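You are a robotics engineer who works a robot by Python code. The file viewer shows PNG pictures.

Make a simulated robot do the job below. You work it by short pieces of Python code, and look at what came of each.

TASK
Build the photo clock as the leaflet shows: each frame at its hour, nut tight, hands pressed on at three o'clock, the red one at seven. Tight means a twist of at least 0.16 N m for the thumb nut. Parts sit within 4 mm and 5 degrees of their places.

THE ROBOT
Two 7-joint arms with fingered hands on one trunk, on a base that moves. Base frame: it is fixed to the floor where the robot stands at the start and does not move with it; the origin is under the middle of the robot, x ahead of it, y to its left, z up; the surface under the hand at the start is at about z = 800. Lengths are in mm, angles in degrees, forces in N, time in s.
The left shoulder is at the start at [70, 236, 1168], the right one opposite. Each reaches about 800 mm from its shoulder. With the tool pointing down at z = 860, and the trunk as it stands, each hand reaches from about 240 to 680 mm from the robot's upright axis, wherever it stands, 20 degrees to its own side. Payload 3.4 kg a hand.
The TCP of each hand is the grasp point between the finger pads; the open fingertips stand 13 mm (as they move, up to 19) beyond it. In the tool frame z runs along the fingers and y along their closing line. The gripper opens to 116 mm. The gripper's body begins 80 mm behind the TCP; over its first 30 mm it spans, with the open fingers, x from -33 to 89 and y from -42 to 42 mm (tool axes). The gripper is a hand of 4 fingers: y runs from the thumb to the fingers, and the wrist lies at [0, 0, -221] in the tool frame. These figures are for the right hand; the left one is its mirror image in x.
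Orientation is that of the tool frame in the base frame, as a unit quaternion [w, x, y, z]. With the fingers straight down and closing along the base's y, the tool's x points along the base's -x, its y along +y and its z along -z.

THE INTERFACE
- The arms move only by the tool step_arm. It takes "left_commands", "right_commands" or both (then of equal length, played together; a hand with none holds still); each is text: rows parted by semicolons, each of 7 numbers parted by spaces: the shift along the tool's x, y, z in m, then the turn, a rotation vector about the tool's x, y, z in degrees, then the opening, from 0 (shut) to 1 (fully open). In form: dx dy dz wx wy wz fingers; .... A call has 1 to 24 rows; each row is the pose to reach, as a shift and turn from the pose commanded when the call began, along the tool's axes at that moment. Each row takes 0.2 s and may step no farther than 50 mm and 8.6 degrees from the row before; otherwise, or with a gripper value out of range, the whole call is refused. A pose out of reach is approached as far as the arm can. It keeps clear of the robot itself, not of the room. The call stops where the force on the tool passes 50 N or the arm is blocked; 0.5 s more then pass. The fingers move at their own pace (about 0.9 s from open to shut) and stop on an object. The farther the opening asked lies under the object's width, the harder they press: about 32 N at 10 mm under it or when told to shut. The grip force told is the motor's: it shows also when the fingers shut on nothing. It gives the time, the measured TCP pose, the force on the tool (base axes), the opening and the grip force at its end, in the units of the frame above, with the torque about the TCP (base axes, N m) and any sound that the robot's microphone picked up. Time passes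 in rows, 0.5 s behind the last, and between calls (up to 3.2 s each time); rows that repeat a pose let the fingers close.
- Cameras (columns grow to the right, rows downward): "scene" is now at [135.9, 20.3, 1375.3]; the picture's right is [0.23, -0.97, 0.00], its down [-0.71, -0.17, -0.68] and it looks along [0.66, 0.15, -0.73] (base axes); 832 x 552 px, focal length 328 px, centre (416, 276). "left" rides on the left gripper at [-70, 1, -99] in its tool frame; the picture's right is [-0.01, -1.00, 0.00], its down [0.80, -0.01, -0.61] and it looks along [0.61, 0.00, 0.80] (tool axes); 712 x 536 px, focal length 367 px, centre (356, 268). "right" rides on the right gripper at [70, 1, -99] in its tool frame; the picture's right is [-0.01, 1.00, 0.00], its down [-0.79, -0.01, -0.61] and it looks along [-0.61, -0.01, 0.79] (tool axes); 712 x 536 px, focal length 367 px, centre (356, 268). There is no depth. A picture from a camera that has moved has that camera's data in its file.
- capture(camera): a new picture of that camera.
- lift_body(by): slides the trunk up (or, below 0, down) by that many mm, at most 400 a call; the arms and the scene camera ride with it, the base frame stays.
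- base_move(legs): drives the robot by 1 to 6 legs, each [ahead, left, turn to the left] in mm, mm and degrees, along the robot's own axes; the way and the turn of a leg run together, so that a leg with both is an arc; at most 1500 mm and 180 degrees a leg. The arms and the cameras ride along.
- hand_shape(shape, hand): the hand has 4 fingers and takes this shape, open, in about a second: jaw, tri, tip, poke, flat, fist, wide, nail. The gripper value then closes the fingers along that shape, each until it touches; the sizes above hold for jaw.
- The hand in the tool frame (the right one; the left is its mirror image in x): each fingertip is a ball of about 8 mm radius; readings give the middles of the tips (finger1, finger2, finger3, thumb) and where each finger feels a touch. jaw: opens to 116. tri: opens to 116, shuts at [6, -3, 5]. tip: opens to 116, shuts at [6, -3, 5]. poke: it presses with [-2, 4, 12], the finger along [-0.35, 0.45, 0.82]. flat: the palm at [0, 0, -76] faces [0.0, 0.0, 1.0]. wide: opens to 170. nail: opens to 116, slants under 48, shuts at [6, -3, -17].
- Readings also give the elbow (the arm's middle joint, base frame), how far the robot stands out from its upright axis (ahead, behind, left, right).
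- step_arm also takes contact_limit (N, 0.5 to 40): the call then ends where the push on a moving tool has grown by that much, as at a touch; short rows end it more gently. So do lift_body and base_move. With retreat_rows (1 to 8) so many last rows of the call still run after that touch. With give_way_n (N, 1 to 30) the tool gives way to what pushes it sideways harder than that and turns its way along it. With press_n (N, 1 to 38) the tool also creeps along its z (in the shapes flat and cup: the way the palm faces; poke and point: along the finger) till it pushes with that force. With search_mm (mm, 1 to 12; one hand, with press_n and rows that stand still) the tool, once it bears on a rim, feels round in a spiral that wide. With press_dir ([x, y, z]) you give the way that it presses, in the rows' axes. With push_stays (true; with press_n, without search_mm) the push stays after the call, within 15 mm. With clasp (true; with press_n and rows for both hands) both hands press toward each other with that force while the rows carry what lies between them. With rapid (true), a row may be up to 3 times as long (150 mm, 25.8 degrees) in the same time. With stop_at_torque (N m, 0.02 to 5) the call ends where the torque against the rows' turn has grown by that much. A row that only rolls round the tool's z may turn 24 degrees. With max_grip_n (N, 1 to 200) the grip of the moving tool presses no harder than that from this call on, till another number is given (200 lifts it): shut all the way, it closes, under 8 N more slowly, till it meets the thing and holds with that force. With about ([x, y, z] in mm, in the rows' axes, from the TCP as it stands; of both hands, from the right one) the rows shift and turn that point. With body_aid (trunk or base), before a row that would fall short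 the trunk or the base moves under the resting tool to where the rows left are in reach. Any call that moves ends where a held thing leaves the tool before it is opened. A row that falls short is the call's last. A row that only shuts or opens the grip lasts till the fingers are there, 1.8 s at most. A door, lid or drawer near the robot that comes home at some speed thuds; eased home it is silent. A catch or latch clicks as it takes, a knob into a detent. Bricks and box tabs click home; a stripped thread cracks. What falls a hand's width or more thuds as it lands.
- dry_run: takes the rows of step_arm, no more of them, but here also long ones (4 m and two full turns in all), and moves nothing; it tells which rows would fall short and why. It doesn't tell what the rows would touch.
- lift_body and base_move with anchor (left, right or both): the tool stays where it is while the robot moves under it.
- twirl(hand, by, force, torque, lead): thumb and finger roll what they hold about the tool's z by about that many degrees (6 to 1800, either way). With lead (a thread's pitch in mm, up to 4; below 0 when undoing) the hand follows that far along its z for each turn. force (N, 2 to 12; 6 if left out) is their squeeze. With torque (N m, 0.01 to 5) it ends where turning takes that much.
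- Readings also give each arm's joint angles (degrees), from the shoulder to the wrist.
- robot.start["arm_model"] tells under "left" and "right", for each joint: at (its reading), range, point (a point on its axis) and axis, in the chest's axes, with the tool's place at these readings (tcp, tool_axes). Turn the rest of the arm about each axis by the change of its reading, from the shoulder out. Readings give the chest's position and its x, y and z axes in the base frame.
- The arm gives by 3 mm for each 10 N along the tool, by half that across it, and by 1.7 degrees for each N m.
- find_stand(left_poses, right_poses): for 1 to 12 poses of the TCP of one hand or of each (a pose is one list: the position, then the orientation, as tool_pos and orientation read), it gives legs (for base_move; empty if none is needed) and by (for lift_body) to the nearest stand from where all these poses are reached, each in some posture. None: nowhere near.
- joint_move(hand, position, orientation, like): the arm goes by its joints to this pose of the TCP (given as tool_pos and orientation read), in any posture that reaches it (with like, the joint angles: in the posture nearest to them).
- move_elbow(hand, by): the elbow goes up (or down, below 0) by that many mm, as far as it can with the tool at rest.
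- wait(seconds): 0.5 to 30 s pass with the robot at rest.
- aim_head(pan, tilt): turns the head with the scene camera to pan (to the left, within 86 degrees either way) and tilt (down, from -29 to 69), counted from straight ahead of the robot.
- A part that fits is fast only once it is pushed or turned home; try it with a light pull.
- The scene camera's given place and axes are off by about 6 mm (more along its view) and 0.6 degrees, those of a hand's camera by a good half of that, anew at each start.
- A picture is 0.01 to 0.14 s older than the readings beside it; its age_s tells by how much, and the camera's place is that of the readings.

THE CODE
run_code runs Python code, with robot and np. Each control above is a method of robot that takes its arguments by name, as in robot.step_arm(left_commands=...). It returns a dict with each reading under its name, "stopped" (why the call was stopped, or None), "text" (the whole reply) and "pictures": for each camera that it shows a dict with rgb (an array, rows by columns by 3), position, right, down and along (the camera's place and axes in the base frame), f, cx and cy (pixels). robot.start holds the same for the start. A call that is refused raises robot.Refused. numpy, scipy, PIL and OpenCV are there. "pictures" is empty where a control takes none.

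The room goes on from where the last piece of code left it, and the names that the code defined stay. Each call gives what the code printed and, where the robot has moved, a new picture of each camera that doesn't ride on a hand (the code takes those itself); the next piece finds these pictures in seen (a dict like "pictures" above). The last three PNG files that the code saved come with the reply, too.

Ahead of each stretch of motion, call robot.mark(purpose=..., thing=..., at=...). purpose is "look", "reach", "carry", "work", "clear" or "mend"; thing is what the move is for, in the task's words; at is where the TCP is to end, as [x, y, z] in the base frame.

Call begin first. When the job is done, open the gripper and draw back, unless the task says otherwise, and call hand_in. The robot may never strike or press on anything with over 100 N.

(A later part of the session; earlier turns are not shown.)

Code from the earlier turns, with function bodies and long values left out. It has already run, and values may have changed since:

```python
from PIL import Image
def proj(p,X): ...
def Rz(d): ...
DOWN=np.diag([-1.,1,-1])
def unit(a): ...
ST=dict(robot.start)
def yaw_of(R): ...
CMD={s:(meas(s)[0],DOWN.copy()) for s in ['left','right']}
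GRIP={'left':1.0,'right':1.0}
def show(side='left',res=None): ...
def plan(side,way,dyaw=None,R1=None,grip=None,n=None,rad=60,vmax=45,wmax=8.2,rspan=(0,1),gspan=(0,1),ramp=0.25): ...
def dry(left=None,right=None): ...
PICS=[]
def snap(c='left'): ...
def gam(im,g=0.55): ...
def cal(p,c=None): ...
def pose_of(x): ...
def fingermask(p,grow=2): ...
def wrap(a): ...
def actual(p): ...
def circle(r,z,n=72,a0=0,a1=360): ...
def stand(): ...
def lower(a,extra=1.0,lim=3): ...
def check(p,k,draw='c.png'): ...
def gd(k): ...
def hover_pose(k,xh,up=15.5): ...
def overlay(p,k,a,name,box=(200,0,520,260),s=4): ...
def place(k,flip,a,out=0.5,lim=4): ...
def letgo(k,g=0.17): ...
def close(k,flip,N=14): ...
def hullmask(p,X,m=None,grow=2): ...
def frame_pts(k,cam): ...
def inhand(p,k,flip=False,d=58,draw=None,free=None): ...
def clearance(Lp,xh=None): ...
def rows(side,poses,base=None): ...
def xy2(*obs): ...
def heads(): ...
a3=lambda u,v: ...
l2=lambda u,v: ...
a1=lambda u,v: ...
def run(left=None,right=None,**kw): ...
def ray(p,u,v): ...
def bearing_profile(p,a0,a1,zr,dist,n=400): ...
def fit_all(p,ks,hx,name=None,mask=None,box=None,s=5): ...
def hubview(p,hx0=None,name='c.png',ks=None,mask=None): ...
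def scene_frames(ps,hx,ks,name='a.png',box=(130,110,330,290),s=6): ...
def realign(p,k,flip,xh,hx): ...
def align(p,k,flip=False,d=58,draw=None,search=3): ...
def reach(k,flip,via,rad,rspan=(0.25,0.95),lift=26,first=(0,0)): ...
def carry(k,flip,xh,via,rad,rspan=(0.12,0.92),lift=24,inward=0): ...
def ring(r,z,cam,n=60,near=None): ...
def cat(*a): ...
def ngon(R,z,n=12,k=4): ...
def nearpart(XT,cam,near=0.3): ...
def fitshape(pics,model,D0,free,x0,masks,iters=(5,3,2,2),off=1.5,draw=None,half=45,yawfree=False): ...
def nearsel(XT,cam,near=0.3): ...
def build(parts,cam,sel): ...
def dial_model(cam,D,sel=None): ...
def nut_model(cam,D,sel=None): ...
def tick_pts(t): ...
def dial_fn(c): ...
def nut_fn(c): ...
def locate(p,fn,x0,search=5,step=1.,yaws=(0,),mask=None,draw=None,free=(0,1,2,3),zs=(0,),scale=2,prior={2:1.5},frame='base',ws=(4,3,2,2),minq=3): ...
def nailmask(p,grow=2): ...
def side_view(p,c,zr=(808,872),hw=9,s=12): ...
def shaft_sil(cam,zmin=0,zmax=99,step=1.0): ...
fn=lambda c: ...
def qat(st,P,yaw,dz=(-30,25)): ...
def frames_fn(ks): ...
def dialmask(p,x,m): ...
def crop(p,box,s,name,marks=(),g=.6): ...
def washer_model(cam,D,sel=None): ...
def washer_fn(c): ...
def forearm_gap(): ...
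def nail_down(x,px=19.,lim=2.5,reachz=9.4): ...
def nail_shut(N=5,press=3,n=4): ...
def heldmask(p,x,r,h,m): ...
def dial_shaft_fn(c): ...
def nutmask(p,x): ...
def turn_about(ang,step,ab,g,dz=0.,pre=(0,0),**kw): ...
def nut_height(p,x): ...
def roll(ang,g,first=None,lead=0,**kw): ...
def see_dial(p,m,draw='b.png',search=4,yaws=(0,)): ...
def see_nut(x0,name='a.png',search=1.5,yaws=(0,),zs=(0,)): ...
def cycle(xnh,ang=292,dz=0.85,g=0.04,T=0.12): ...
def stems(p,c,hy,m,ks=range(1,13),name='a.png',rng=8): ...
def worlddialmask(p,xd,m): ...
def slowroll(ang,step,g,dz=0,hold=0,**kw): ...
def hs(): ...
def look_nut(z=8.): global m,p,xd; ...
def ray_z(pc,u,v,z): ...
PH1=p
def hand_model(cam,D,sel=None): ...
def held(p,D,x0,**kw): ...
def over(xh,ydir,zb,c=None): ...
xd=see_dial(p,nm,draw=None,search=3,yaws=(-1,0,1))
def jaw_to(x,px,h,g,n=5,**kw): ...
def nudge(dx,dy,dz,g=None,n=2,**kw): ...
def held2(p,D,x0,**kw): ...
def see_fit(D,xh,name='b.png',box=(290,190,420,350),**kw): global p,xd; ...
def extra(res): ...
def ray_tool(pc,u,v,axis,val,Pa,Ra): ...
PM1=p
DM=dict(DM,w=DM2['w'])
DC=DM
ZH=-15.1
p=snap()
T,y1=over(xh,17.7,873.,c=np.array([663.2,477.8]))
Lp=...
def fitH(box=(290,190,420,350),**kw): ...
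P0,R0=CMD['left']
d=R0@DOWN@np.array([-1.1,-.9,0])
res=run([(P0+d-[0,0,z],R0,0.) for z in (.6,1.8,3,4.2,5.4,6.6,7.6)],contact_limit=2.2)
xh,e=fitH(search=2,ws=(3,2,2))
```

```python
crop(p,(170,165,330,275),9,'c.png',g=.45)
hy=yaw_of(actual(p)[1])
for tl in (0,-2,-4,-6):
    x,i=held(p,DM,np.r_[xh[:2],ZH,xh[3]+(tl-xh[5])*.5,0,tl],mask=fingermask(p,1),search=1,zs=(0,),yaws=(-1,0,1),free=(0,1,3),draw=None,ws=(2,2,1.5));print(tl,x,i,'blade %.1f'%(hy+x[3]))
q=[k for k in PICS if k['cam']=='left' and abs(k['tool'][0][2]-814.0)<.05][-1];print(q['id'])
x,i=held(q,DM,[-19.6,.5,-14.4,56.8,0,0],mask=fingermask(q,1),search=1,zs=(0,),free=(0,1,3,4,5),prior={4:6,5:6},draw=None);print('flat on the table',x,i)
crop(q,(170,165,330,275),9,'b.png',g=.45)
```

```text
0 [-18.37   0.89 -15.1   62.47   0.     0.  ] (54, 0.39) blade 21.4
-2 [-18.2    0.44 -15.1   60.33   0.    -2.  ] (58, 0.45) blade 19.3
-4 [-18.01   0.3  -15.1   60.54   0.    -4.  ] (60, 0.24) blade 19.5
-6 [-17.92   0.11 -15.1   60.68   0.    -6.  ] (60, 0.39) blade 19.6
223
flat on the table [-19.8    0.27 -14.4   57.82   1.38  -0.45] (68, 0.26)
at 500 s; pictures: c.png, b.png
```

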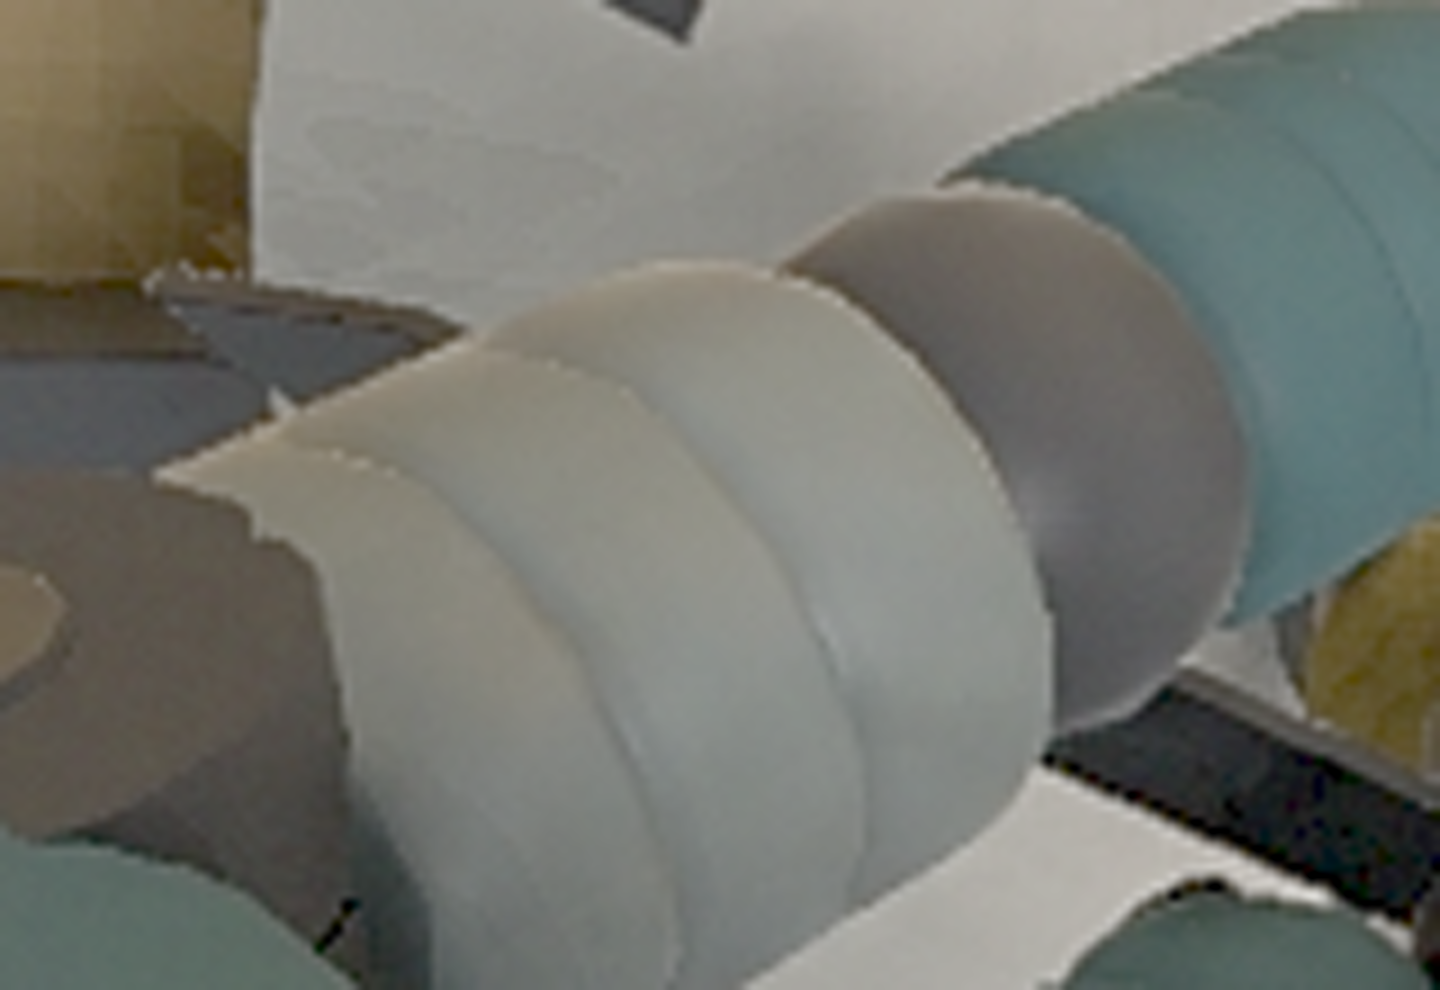

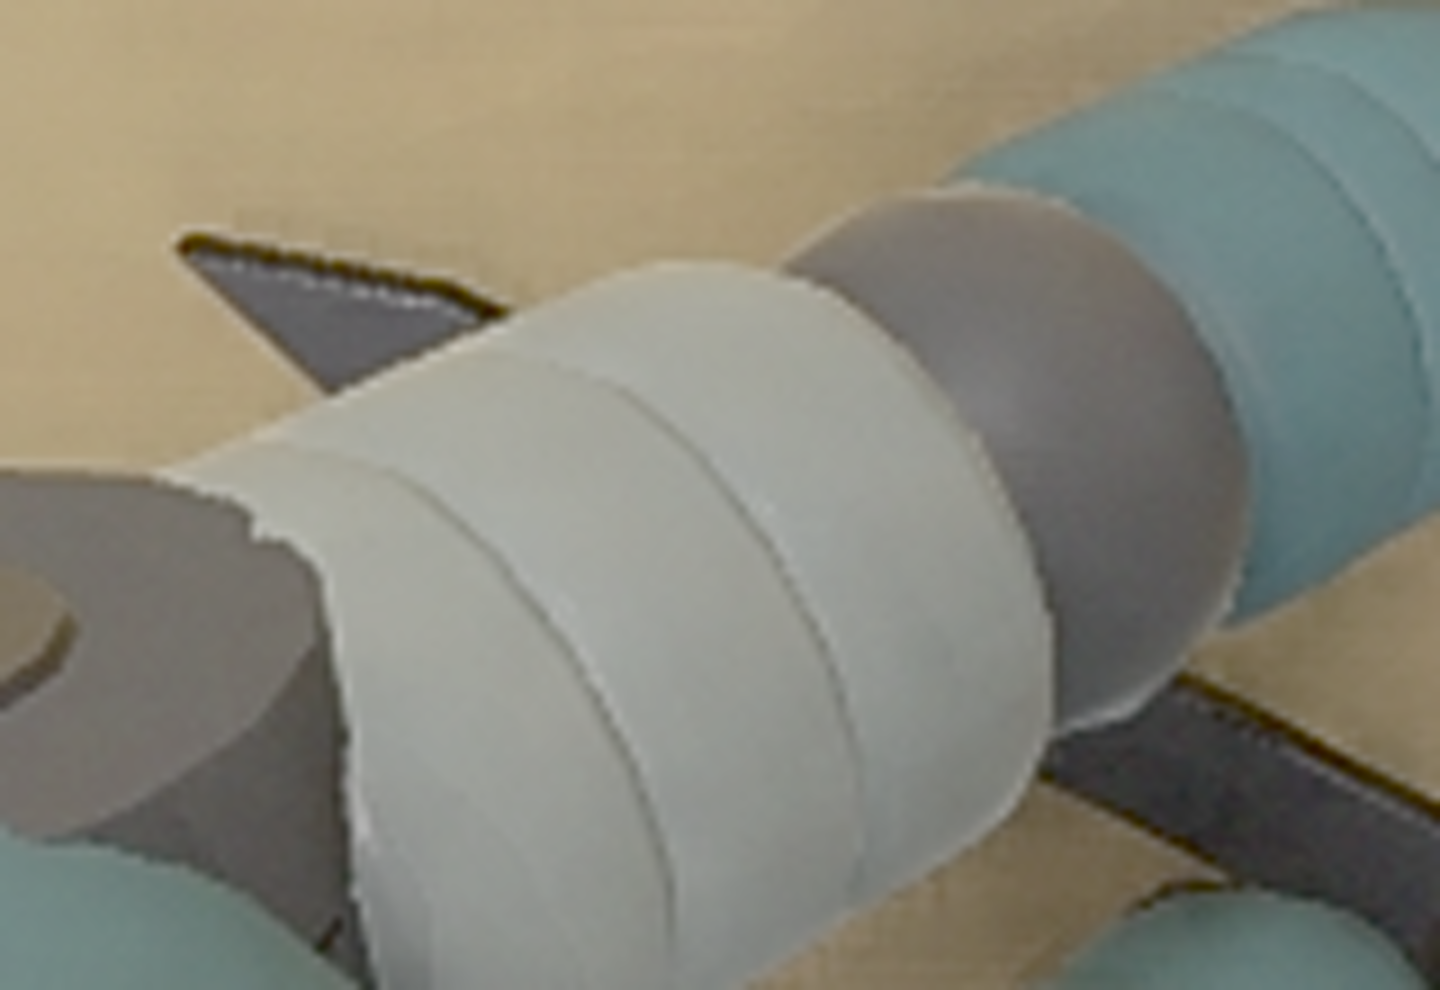

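```python
def turn_boss(a,dz,dxy=(0,0),n=2,**kw):
    """turn by a (to the left) about the held boss and sink by dz"""
    P0,R0=CMD['left'];ab=DOWN@np.r_[xh[:2],0];C=P0+R0@ab+R0@DOWN@np.r_[dxy,0.];seq=[]
    for i in range(n):
        R1=Rz(a*min(1,(i+1)/max(1,n-1)))@R0;P1=C-R1@ab;P1[2]=P0[2]-dz*(i+1)/n;seq.append((P1,R1,GRIP['left']))
    res=run(seq,**kw)
    if res['stopped']: CMD['left']=(np.r_[P1[:2],CMD['left'][0][2]],R1)
    return res
res=turn_boss(-2.1,1.6,(0.3,0.3),n=2,contact_limit=3);hs();print(extra(res))
xh,e=fitH(search=1.5,ws=(3,2,2));hy=yaw_of(actual(p)[1])
for tl in (0,-2,-4):
    x,i=held(p,DM,np.r_[xh[:2],ZH,xh[3]+(tl-xh[5])*.5,0,tl],mask=fingermask(p,1),search=1,zs=(0,),yaws=(-1,0,1),free=(0,1,3),draw=None,ws=(2,2,1.5));print(tl,x,i,'blade %.1f'%(hy+x[3]))
```

```text
t 500.2 touch [None, [19.5, 9.1, 8.5], [17.3, -7.8, 7.1], None] tips [[-17.9, 6.9, 3.4], [18.8, 14.8, 4.8], [18.9, -13.6, 5.3], [-18.7, -6.1, 4.3]] w 2.5 g 2.2 F [0.2, -0.1, 0.7] T [0.0, 0.04, 0.01] pos [677.3, 463.2, 866.8] yaw -43.18
{}
held [-18.49   0.15 -15.09  62.29   4.02  -2.11] (61, 0.21) top [-18.49   0.78  -7.09]
dial [663.52 476.81 813.71 -11.91] (132, 0.36)
boss foot - dial centre, upright tool axes [ 0.03 -0.05] foot z 851.0 blade 19.2  vs dial ticks 1.1
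0 [-18.54   0.32 -15.1   63.29   0.     0.  ] (50, 0.23) blade 20.2
-2 [-18.36   0.24 -15.1   63.44   0.    -2.  ] (46, 0.34) blade 20.3
-4 [-17.95   0.42 -15.1   60.18   0.    -4.  ] (51, 0.46) blade 17.1
at 500 s; pictures: scene, a.png, b.png
```

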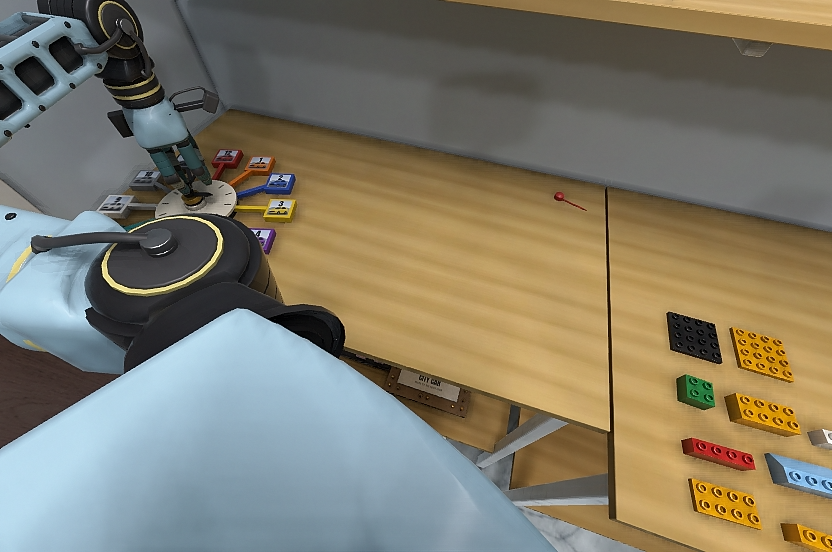

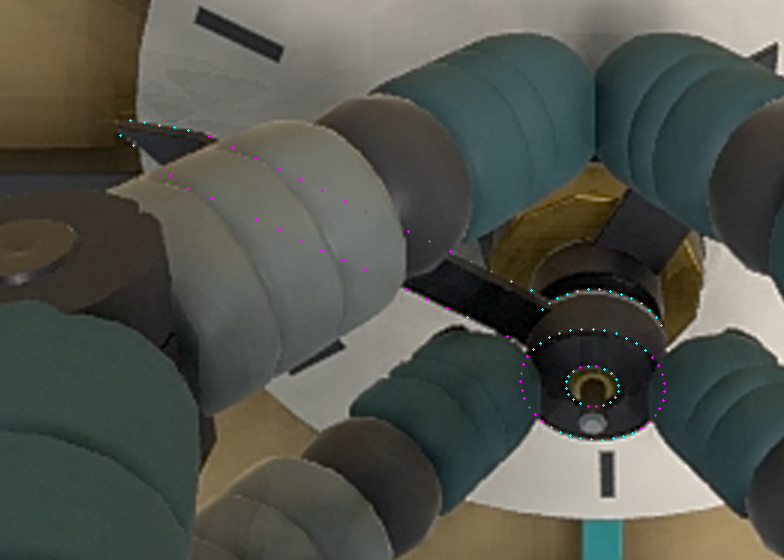

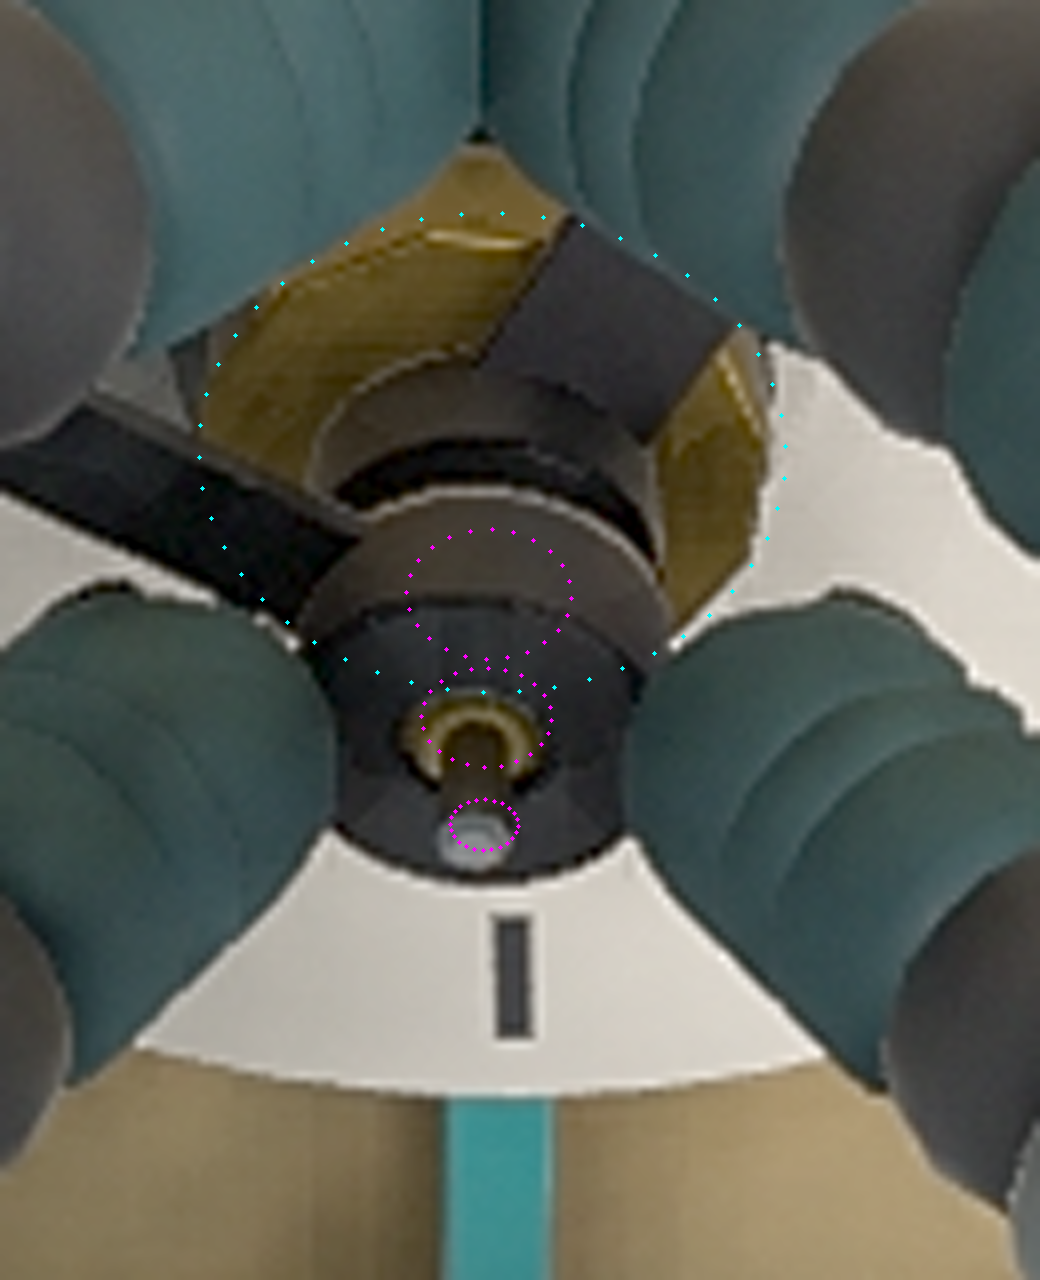

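```python
def overlay_ideal(p,D,dirs,zfoot,box,s,name,off=(0,0)):
    pc=cal(p);c=np.r_[xd[:2]+off,xd[2]-812.3+zfoot];mk=[]
    for dr,col in zip(dirs,((255,0,255),(0,255,255),(255,255,0))):
        t,R=pose_of(np.r_[c,dr,0,0]);P=np.array([[10,D['w']],[D['L1'],D['w']],[D['L'],0],[D['L1'],-D['w']],[10,-D['w']]]);X=np.vstack([np.linspace(a,b,int(np.linalg.norm(b-a)*1.2)+2) for a,b in zip(P,P[1:])])
        mk.append((proj(pc,np.c_[X,0*X[:,0]+D['t']]@R.T+t),col))
    crop(p,box,s,name,marks=mk,g=.45)
Pa,Ra=actual(p);U=Ra@DOWN;off=(U@[-.3,.5,0])[:2]
overlay_ideal(p,DM,(17.7,21.),851.,(170,165,390,310),7,'c.png',off)
```

```text
at 500 s; pictures: c.png
```

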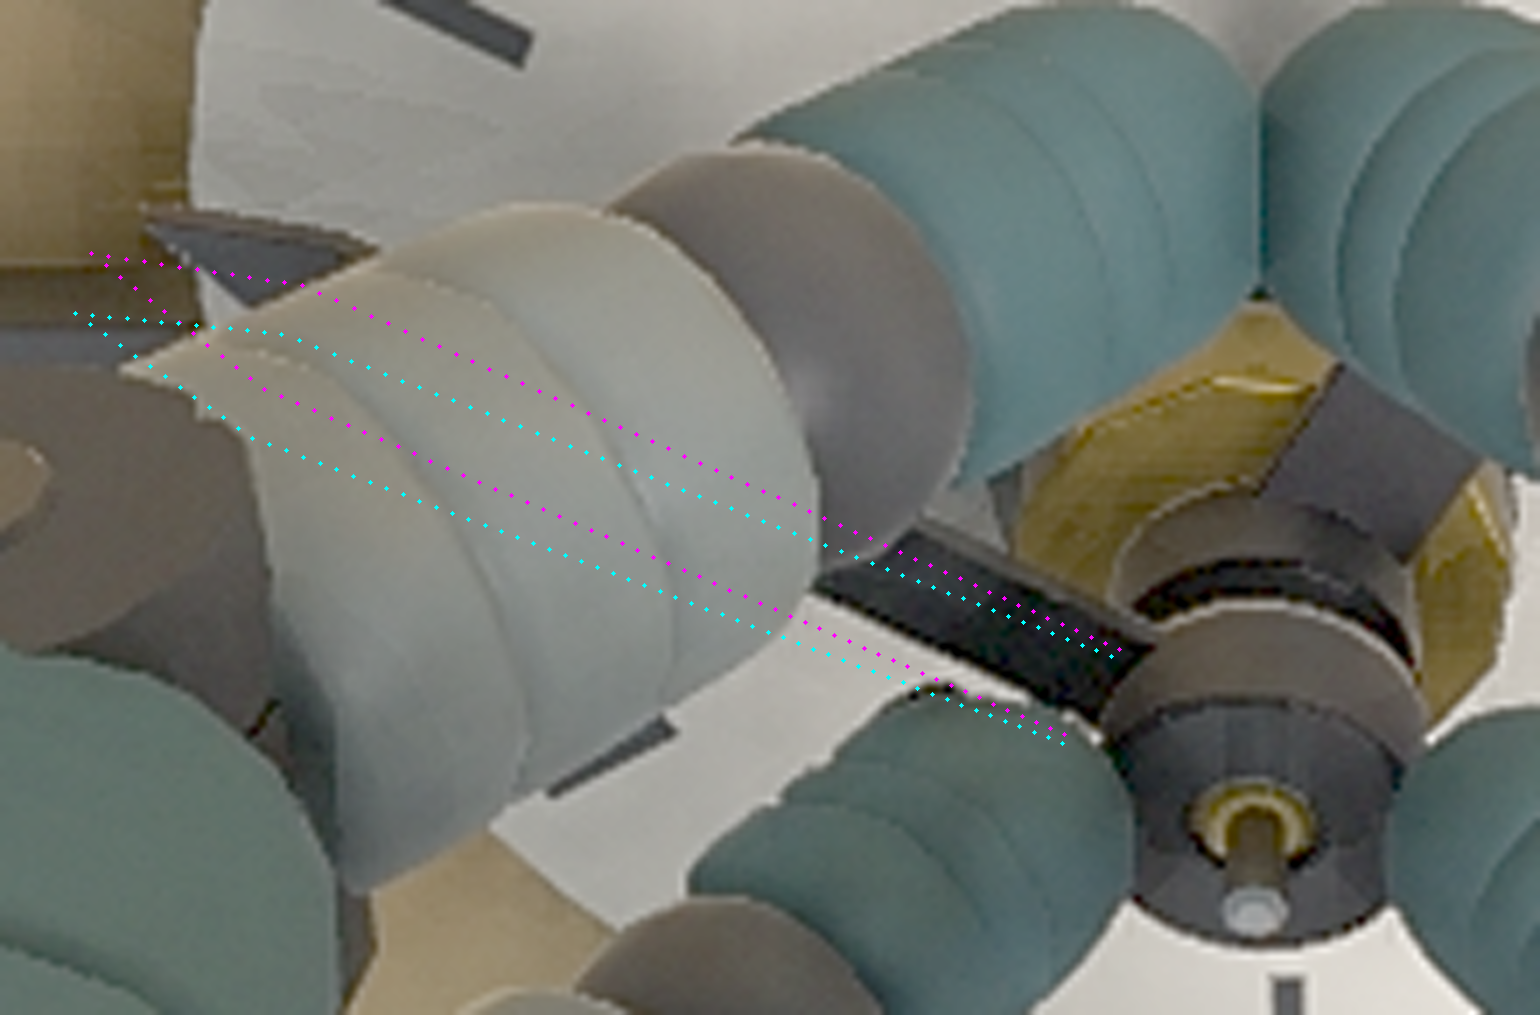

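```python
robot.mark(purpose='work',thing='long black minute hand (press on at 12)',at=[677.,464.,862.])
P0,R0=CMD['left']
res=run([(P0-[0,0,z],R0,0.) for z in (1,2,3,4,5,6,7)],contact_limit=3.5);hs();print(extra(res))
xh=held2(snap(),DM,np.r_[xh[:2],ZH,xh[3],1.5,0],zs=(-1,0,1,2),prior={2:1.,4:3,5:3});ZH=xh[2];xh,e=fitH(search=1.5,ws=(3,2,2))
overlay_ideal(p,DM,(17.7,21.),847.,(170,165,390,310),7,'c.png',off)
```

```text
STOPPED stopped in row 5 (left hand): the force on the tool changed by as much as was asked; the commanded pose now lies on the row's line, as far along as the tool got
t 501.7 touch [None, [17.7, 11.9, 10.3], [17.8, -8.4, 7.6], None] tips [[-17.9, 6.9, 3.4], [18.8, 14.8, 4.8], [18.9, -13.6, 5.3], [-18.7, -6.1, 4.3]] w 2.6 g 1.6 F [0.8, -0.8, 1.6] T [0.03, 0.02, 0.0] pos [676.5, 463.9, 866.6] yaw -43.33
{'heard': 'snap', 'stopped in row 5 (left hand)': "the force on the tool changed by as much as was asked; the commanded pose now lies on the row's line, as far along as the tool got"}
held [-18.23   0.49 -14.86  62.37   1.99   0.25] (61, 0.24) top [-18.07   0.72  -6.84]
held [-18.22   0.49 -14.85  62.47   2.14   0.18] (61, 0.22) top [-18.06   0.75  -6.83]
dial [662.61 478.24 813.7  -11.88] (133, 0.34)
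boss foot - dial centre, upright tool axes [0.6  0.28] foot z 849.9 blade 19.3  vs dial ticks 1.2
at 502 s; pictures: scene, a.png, b.png, c.png
```

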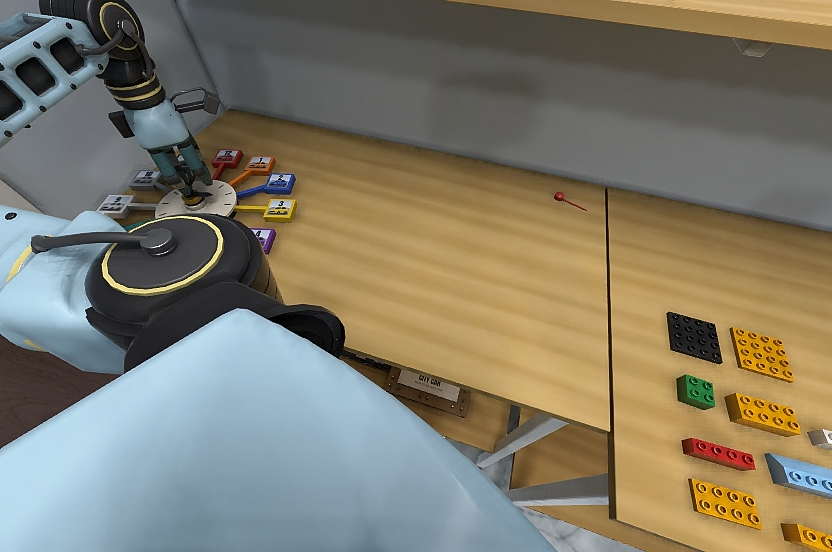

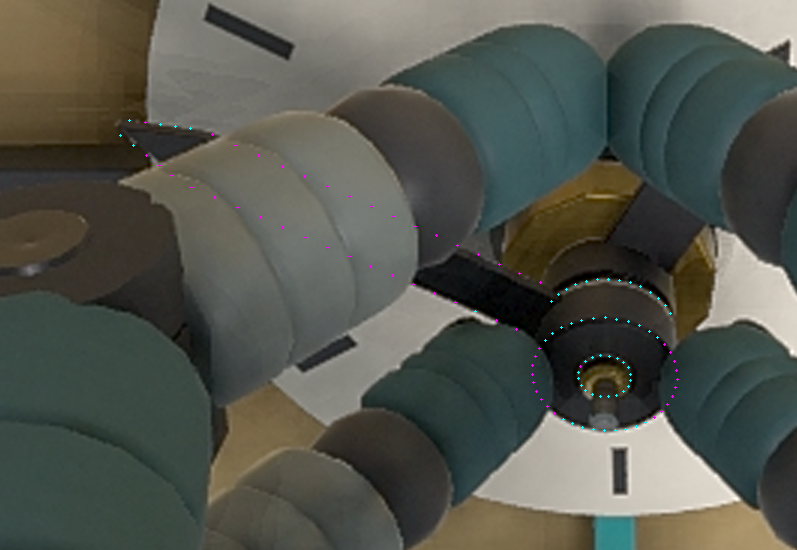

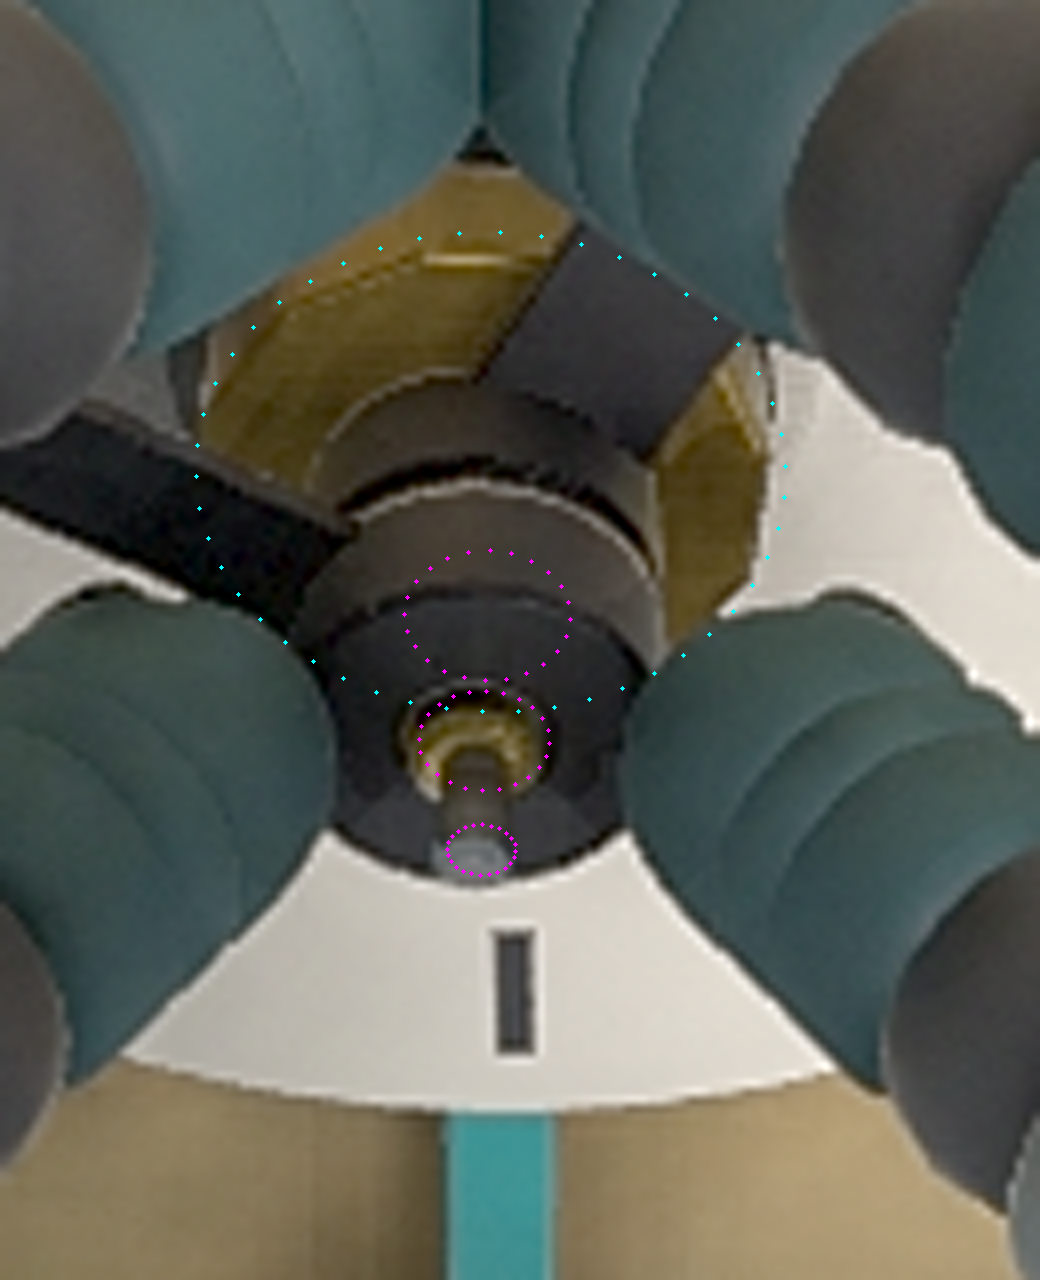

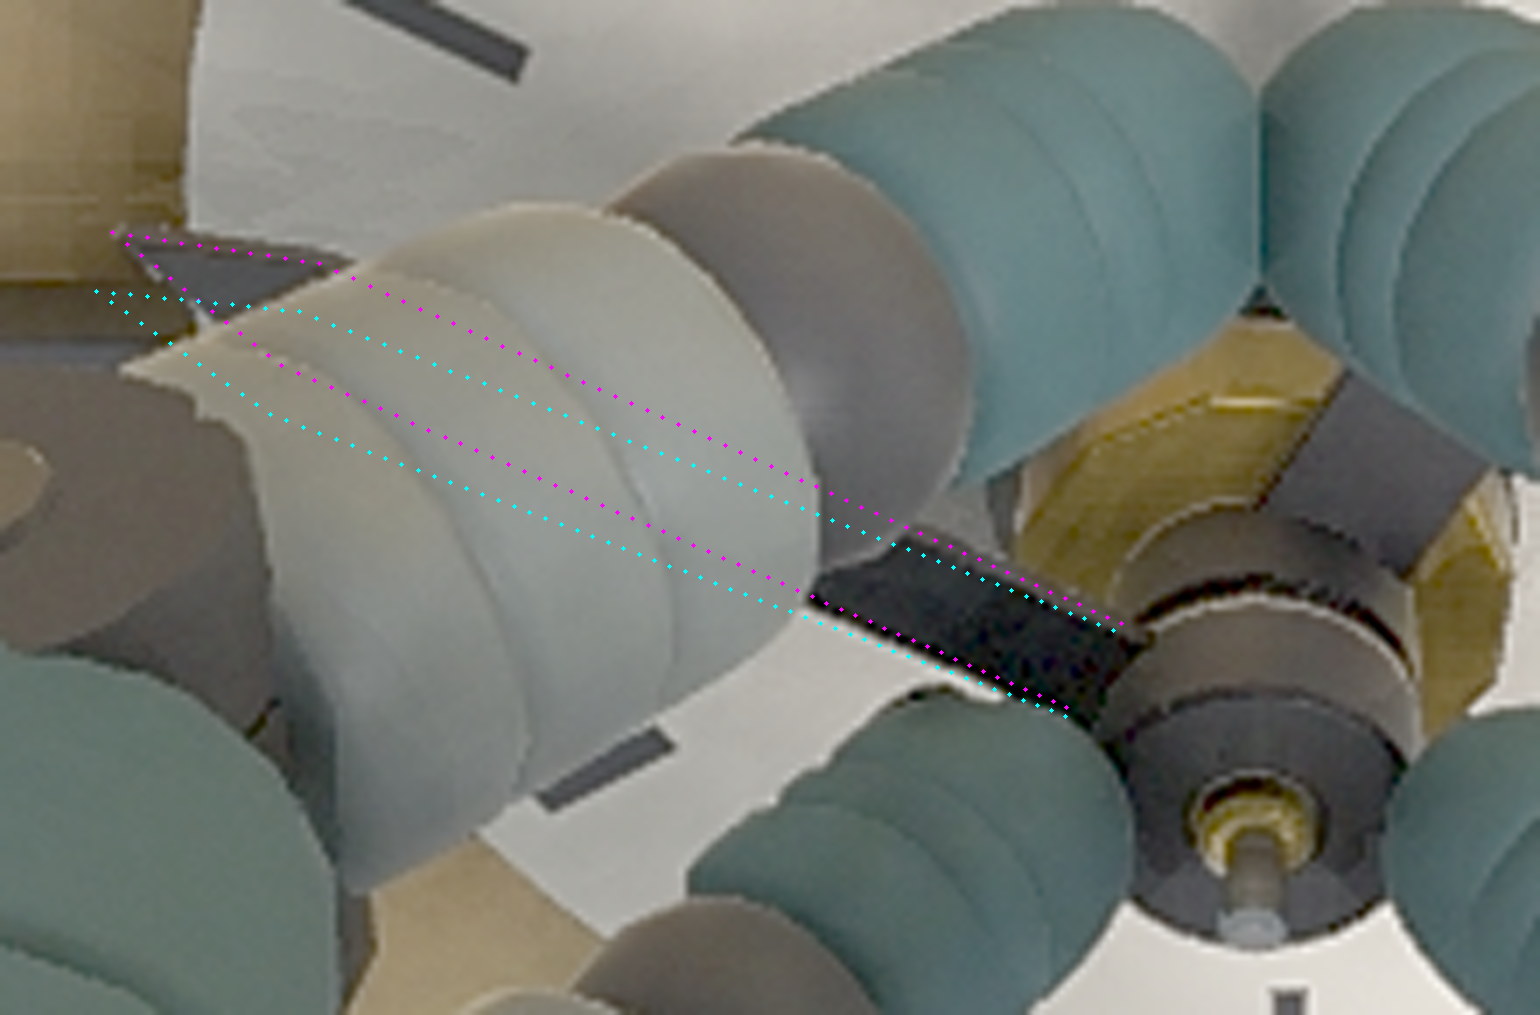

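```python
robot.mark(purpose='work',thing='long black minute hand (light pull to try it)',at=[676.5,464.,869.])
P0,R0=CMD['left'];print(P0)
res=run([(P0+[0,0,z],R0,0.) for z in (1.2,2.4,3.6,4.6)],contact_limit=3.2);hs();print(extra(res))
xh=held2(snap(),DM,np.r_[xh[:2],ZH,xh[3],2,0],zs=(-4,-3,-2,-1,0),prior={2:1.,4:3,5:3});ZH=xh[2];xh,e=fitH(search=1.5,ws=(3,2,2))
```

```text
[676.5 463.9 866.6]
t 503.2 touch [None, [19.1, 7.2, 10.1], None, None] tips [[-18.9, 6.9, 5.7], [18.9, 10.5, 5.0], [19.0, -9.7, 4.1], [-19.0, -6.2, 5.9]] w 0.0 g 0.0 F [0.9, 0.8, 1.4] T [0.04, 0.01, -0.03] pos [675.5, 463.1, 870.3] yaw -43.18
{}
held [-17.35   0.55 -18.88  62.23   1.78   0.6 ] (49, 0.14) top [-17.16   0.73 -10.86]
held [-17.37   0.53 -18.88  62.28   1.88   0.71] (50, 0.14) top [-17.16   0.72 -10.86]
dial [662.46 476.86 813.78 -11.86] (130, 0.44)
boss foot - dial centre, upright tool axes [0.67 0.19] foot z 850.1 blade 19.1  vs dial ticks 1.0
at 503 s; pictures: scene, a.png, b.png
```

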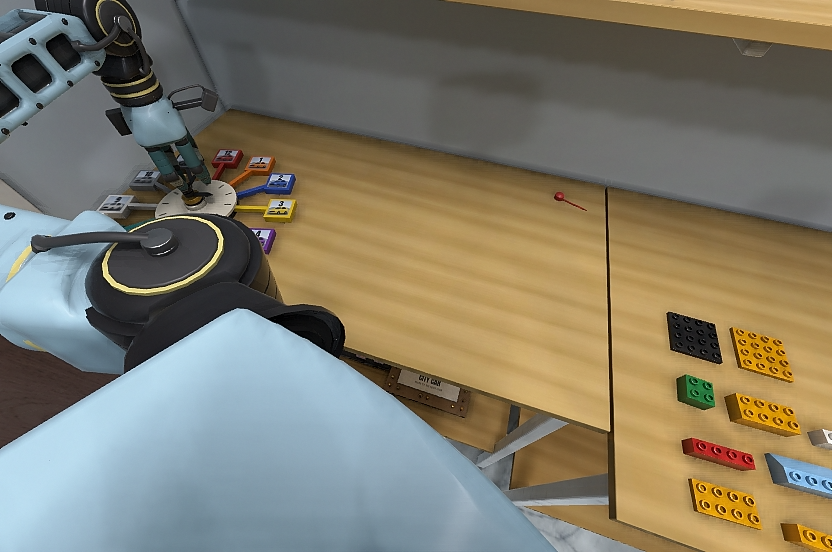

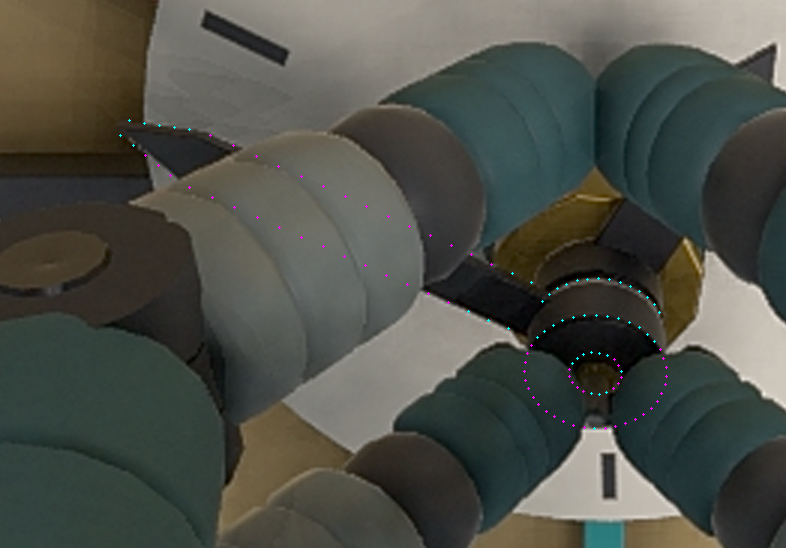

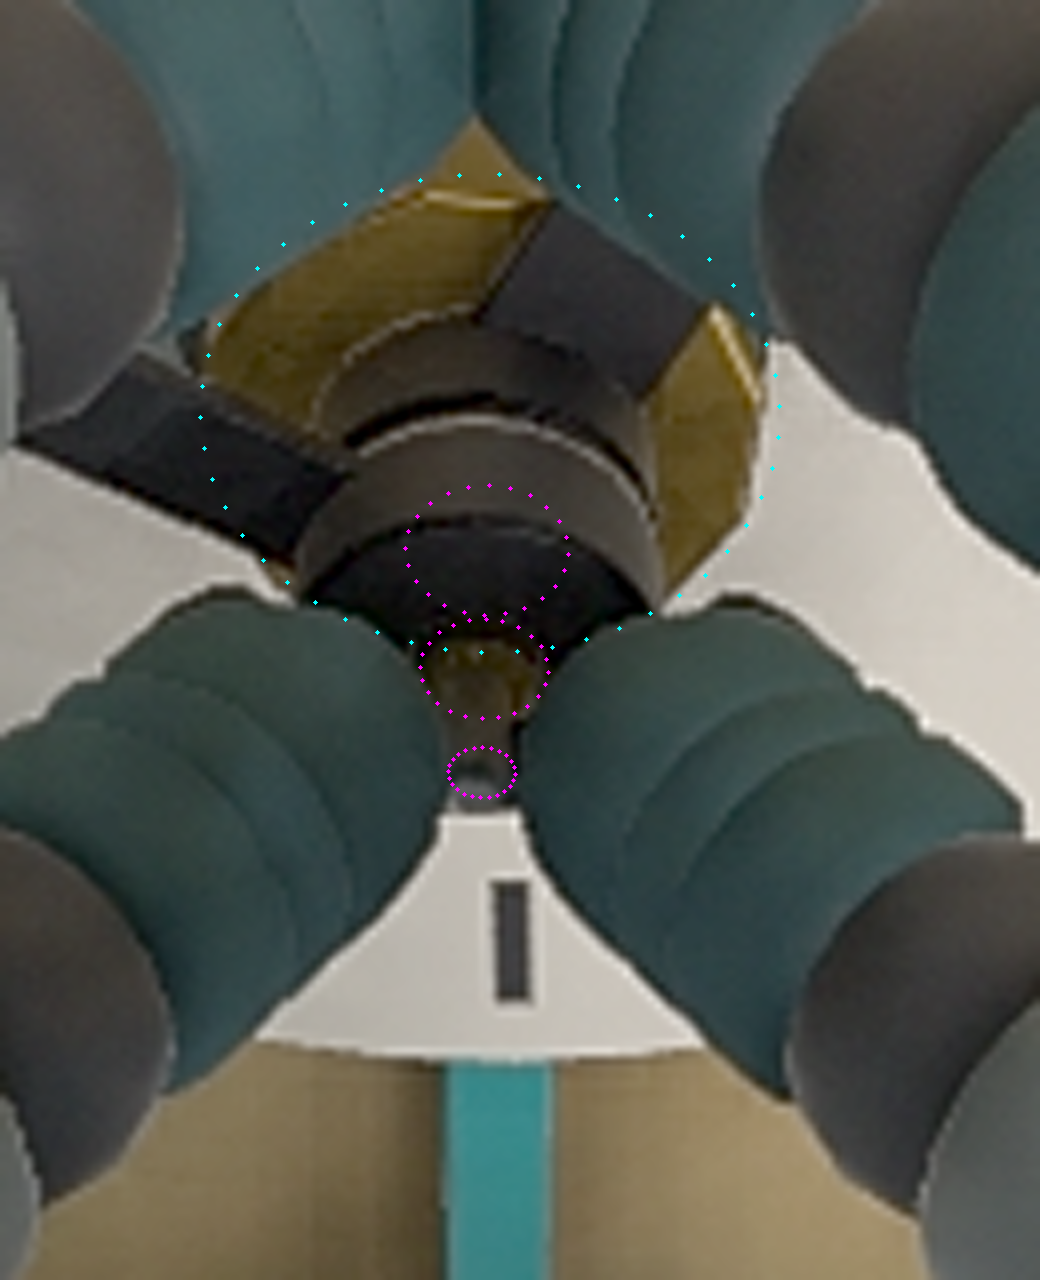

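```python
def red_model(cam,D,sel=None):
    w,L1,L,t=D['w'],D['L1'],D['L'],D['t'];X=[];T=[]
    for sg in (1,-1):
        z=t if cam[1]*sg<8 else 0.
        for s in np.linspace(0,1,20): X.append([11+(L1-12)*s,sg*w,z]);T.append([1,0,0])
    X=np.array(X);T=np.array(T,float)
    if sel is None:
        vis=np.ones(len(X),bool)
        for z in np.linspace(t,D['h']+2,7):
            Q=X+(cam-X)*((z-X[:,2])/(cam[2]-X[:,2]))[:,None];vis&=np.hypot(Q[:,0],Q[:,1])>D['R']+1.2
    else: vis=sel[-1]
    A,B,s=build([(circle(D['R'],D['h'],40),None),(circle(D['R'],0,40),.4)],cam,None if sel is None else sel[:-1]);return np.vstack([A,X[vis]]),np.vstack([B,T[vis]]),s+[vis]
DR=dict(R=8.7,h=8.,w=1.4,L1=54.,L=60.,t=1.5,hole=0)
x,i=locate(PH1,lambda c:red_model(c,DR)[:2],[922,-154.4,800,-108.4],search=3,yaws=(-2,0,2),mask=nailmask(PH1),free=(0,1,3),ws=(2,2));print(x,i)
DR,xs=fitshape([cal(PH1)],red_model,DR,['R','h'],x[:4],[nailmask(PH1)],iters=(2,2),draw='b.png',half=45,yawfree=True);RH=xs[0]
crop(PM1,(0,0,70,110),10,'a.png')
P0,R0=CMD['left'];y0=yaw_of(R0);PHI=86.
T=np.r_[RH[:2]+19.2*unit(PHI)-[3,0],831.]
g0=GRIP['left'];GRIP['left']=0.22
Lp=plan('left',[P0+[0,0,16],np.r_[P0[:2]+unit(-62)*60,884],[733,338,844],[850,40,834],T],dyaw=PHI-y0,grip=0.22,rad=14,vmax=44,rspan=(0.12,0.9))
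GRIP['left']=g0
print(len(Lp));print(np.array([np.r_[a[0],yaw_of(a[1])] for a in Lp]).round(1));print(clearance(Lp[1:]))
print(dry(left=Lp+[(np.r_[T[:2]+[6,-3],812],Lp[-1][1],.22)]))
```

```text
[ 922.75 -157.09  800.   -108.92    0.      0.  ] (79, 0.17)
{'R': 9.05, 'h': 8.07, 'w': 1.4, 'L1': 54.0, 'L': 60.0, 't': 1.5, 'hole': 0.0} [[922.6, -157.2, 800.1, -109.0]] [82] 0.21
22
[[ 676.9  463.2  879.7  -43.3]
 [ 683.7  450.4  886.4  -43.3]
 [ 695.5  428.1  885.   -42.6]
 [ 708.6  400.9  878.5  -37.3]
 [ 719.9  371.8  862.5  -29.4]
 [ 731.7  341.3  846.6  -21.2]
 [ 744.9  307.8  843.   -13. ]
 [ 758.2  273.9  841.8   -4.8]
 [ 771.5  240.1  840.7    3.3]
 [ 784.8  206.2  839.6   11.5]
 [ 798.   172.3  838.4   19.7]
 [ 811.3  138.5  837.3   27.9]
 [ 824.6  104.6  836.2   36.1]
 [ 837.9   70.8  835.    44.2]
 [ 851.2   36.9  834.    52.4]
 [ 864.7    3.1  833.4   60.6]
 [ 878.2  -30.6  832.8   68.8]
 [ 891.1  -63.   832.3   76.9]
 [ 902.5  -91.8  831.8   83.6]
 [ 911.7 -114.9  831.4   86. ]
 [ 918.  -130.6  831.1   86. ]
 [ 921.  -138.1  831.    86. ]]
('shaft 7 shelf 12 ymax 518', np.float64(6.745308441903376))
every row is in reach
left fingertips at the last pose, as now bent (base frame): [[922.0, -121.0, 808.0], [917.0, -159.0, 810.0], [936.0, -160.0, 811.0], [935.0, -122.0, 808.0]]
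at 503 s; pictures: scene, b.png, a.png
```

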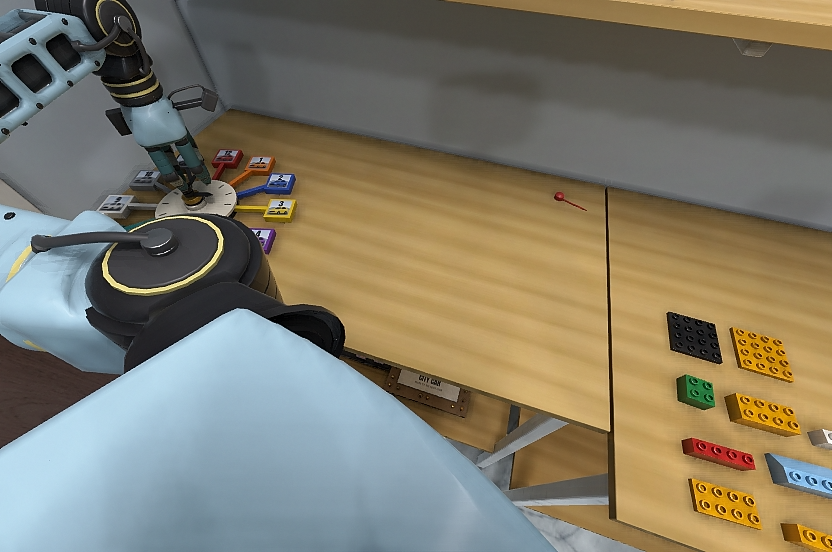

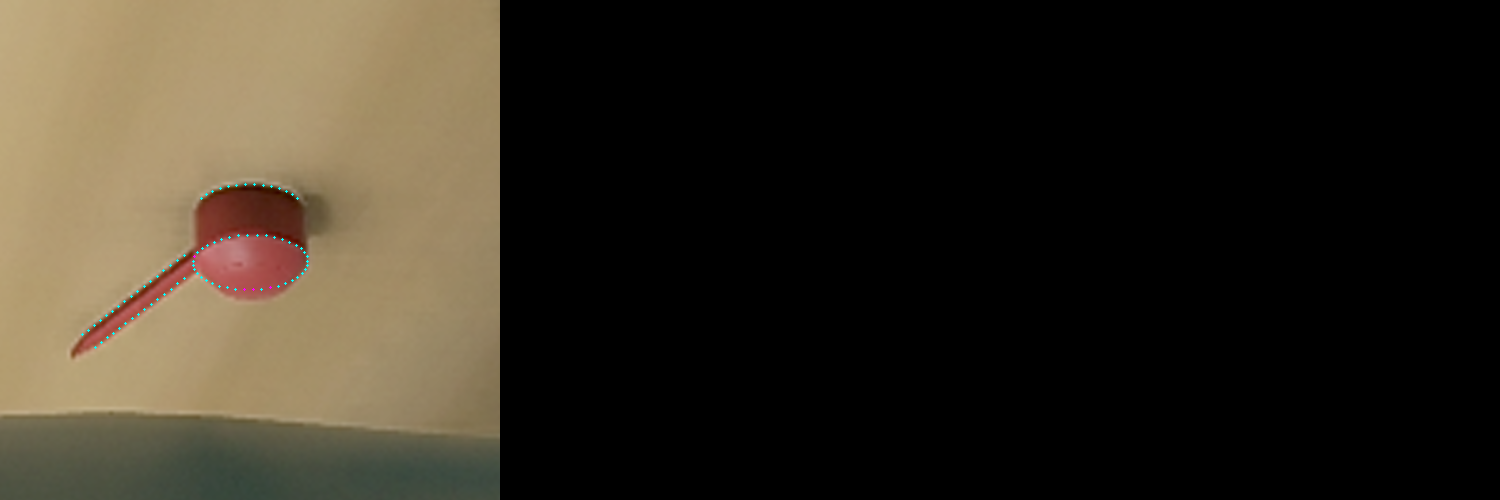

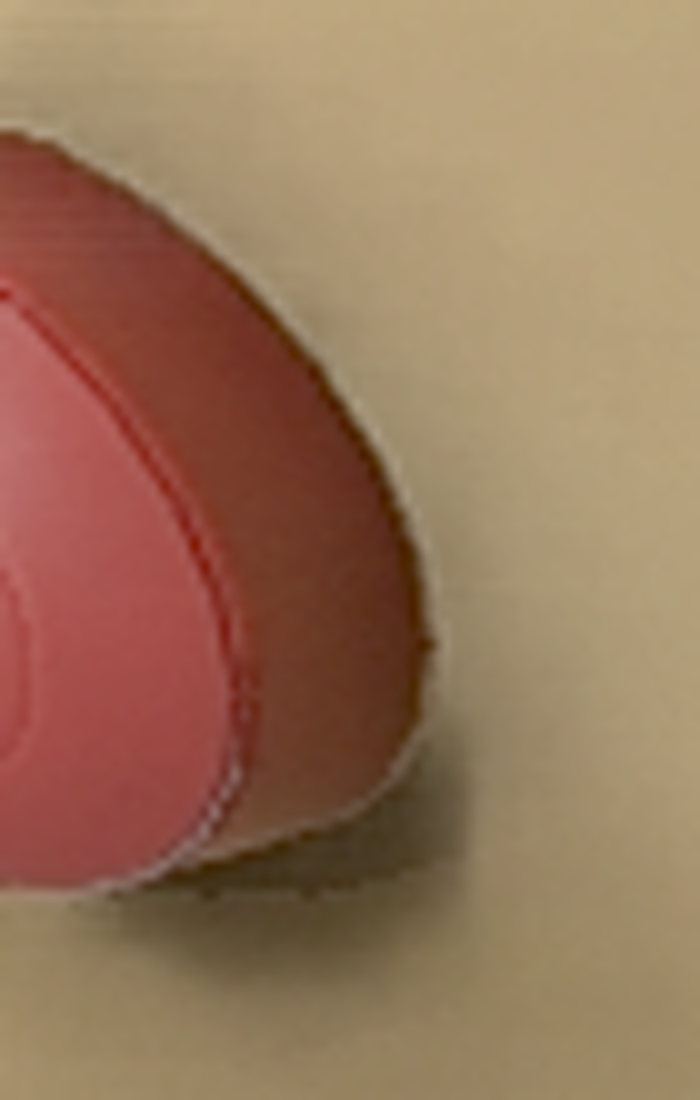

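```python
T[2]=833.
GRIP['left']=0.22
Lp=plan('left',[P0+[0,0,16],np.r_[P0[:2]+unit(-62)*60,884],[733,338,844],[850,40,835],T],dyaw=PHI-y0,grip=0.22,rad=14,vmax=44,rspan=(0.12,0.9))
GRIP['left']=g0
robot.mark(purpose='clear',thing='long black minute hand',at=[677.,463.,886.])
res=run([(P0,R0,0.22)]);hs()
p=snap();PM2=p
robot.mark(purpose='reach',thing='red hand',at=[923.9,-138.,814.5])
res=run(Lp);hs();show('left');print(extra(res))
p=snap();PR1=p;Image.fromarray(gam(p['rgb'],.7)).resize((1424,1072),Image.BICUBIC).save('b.png')
x,i=locate(p,lambda c:red_model(c,DR)[:2],RH,search=5,yaws=(-2,0,2),mask=fingermask(p),draw='a.png',prior={2:1.},scale=4);print(x,i,actual(p)[0])
Image.fromarray(gam(PM2['rgb'],.7)).resize((1424,1072),Image.BICUBIC).save('c.png')
```

```text
t 504.1 touch None tips [[-19.9, 21.2, 3.9], [19.5, 20.5, 4.0], [19.0, -20.6, 5.1], [-18.5, -20.7, 4.9]] w 26.4 g 0.1 F [0.2, 0.1, -0.7] T [-0.01, 0.02, 0.01] pos [675.4, 463.0, 870.1] yaw -43.18
t 510.1 touch None tips [[-19.9, 21.2, 3.9], [19.5, 20.5, 4.0], [19.0, -20.6, 5.1], [-18.5, -20.7, 4.9]] w 26.2 g 0.0 F [1.4, 0.0, -0.4] T [0.01, -0.04, 0.0] pos [923.8, -136.0, 834.5] yaw 86.11
t 510.1 stopped: None | pos [ 923.8 -136.   834.5] yaw 86.11 tilt 1.13 F [1.4, 0.0, -0.4] T [0.01, -0.04, 0.0] w 26.2 g 0.0
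   q [88.0, 18.3, -77.7, 31.9, -99.9, 93.9, 39.1] elbow [681.1, 55.8, 1038.8] chest [243.7, -34.4, 1043.5] tips [[-19.9, 21.2, 3.9], [19.5, 20.5, 4.0], [19.0, -20.6, 5.1], [-18.5, -20.7, 4.9]]
    {"left joints allow a turn about the tool's z of": [210.0, -130.0]}
{}
[ 920.99 -156.82  796.15 -110.02    0.      0.  ] (87, 0.3) [ 923.95 -134.15  834.9 ]
at 510 s; pictures: scene, b.png, a.png, c.png
```

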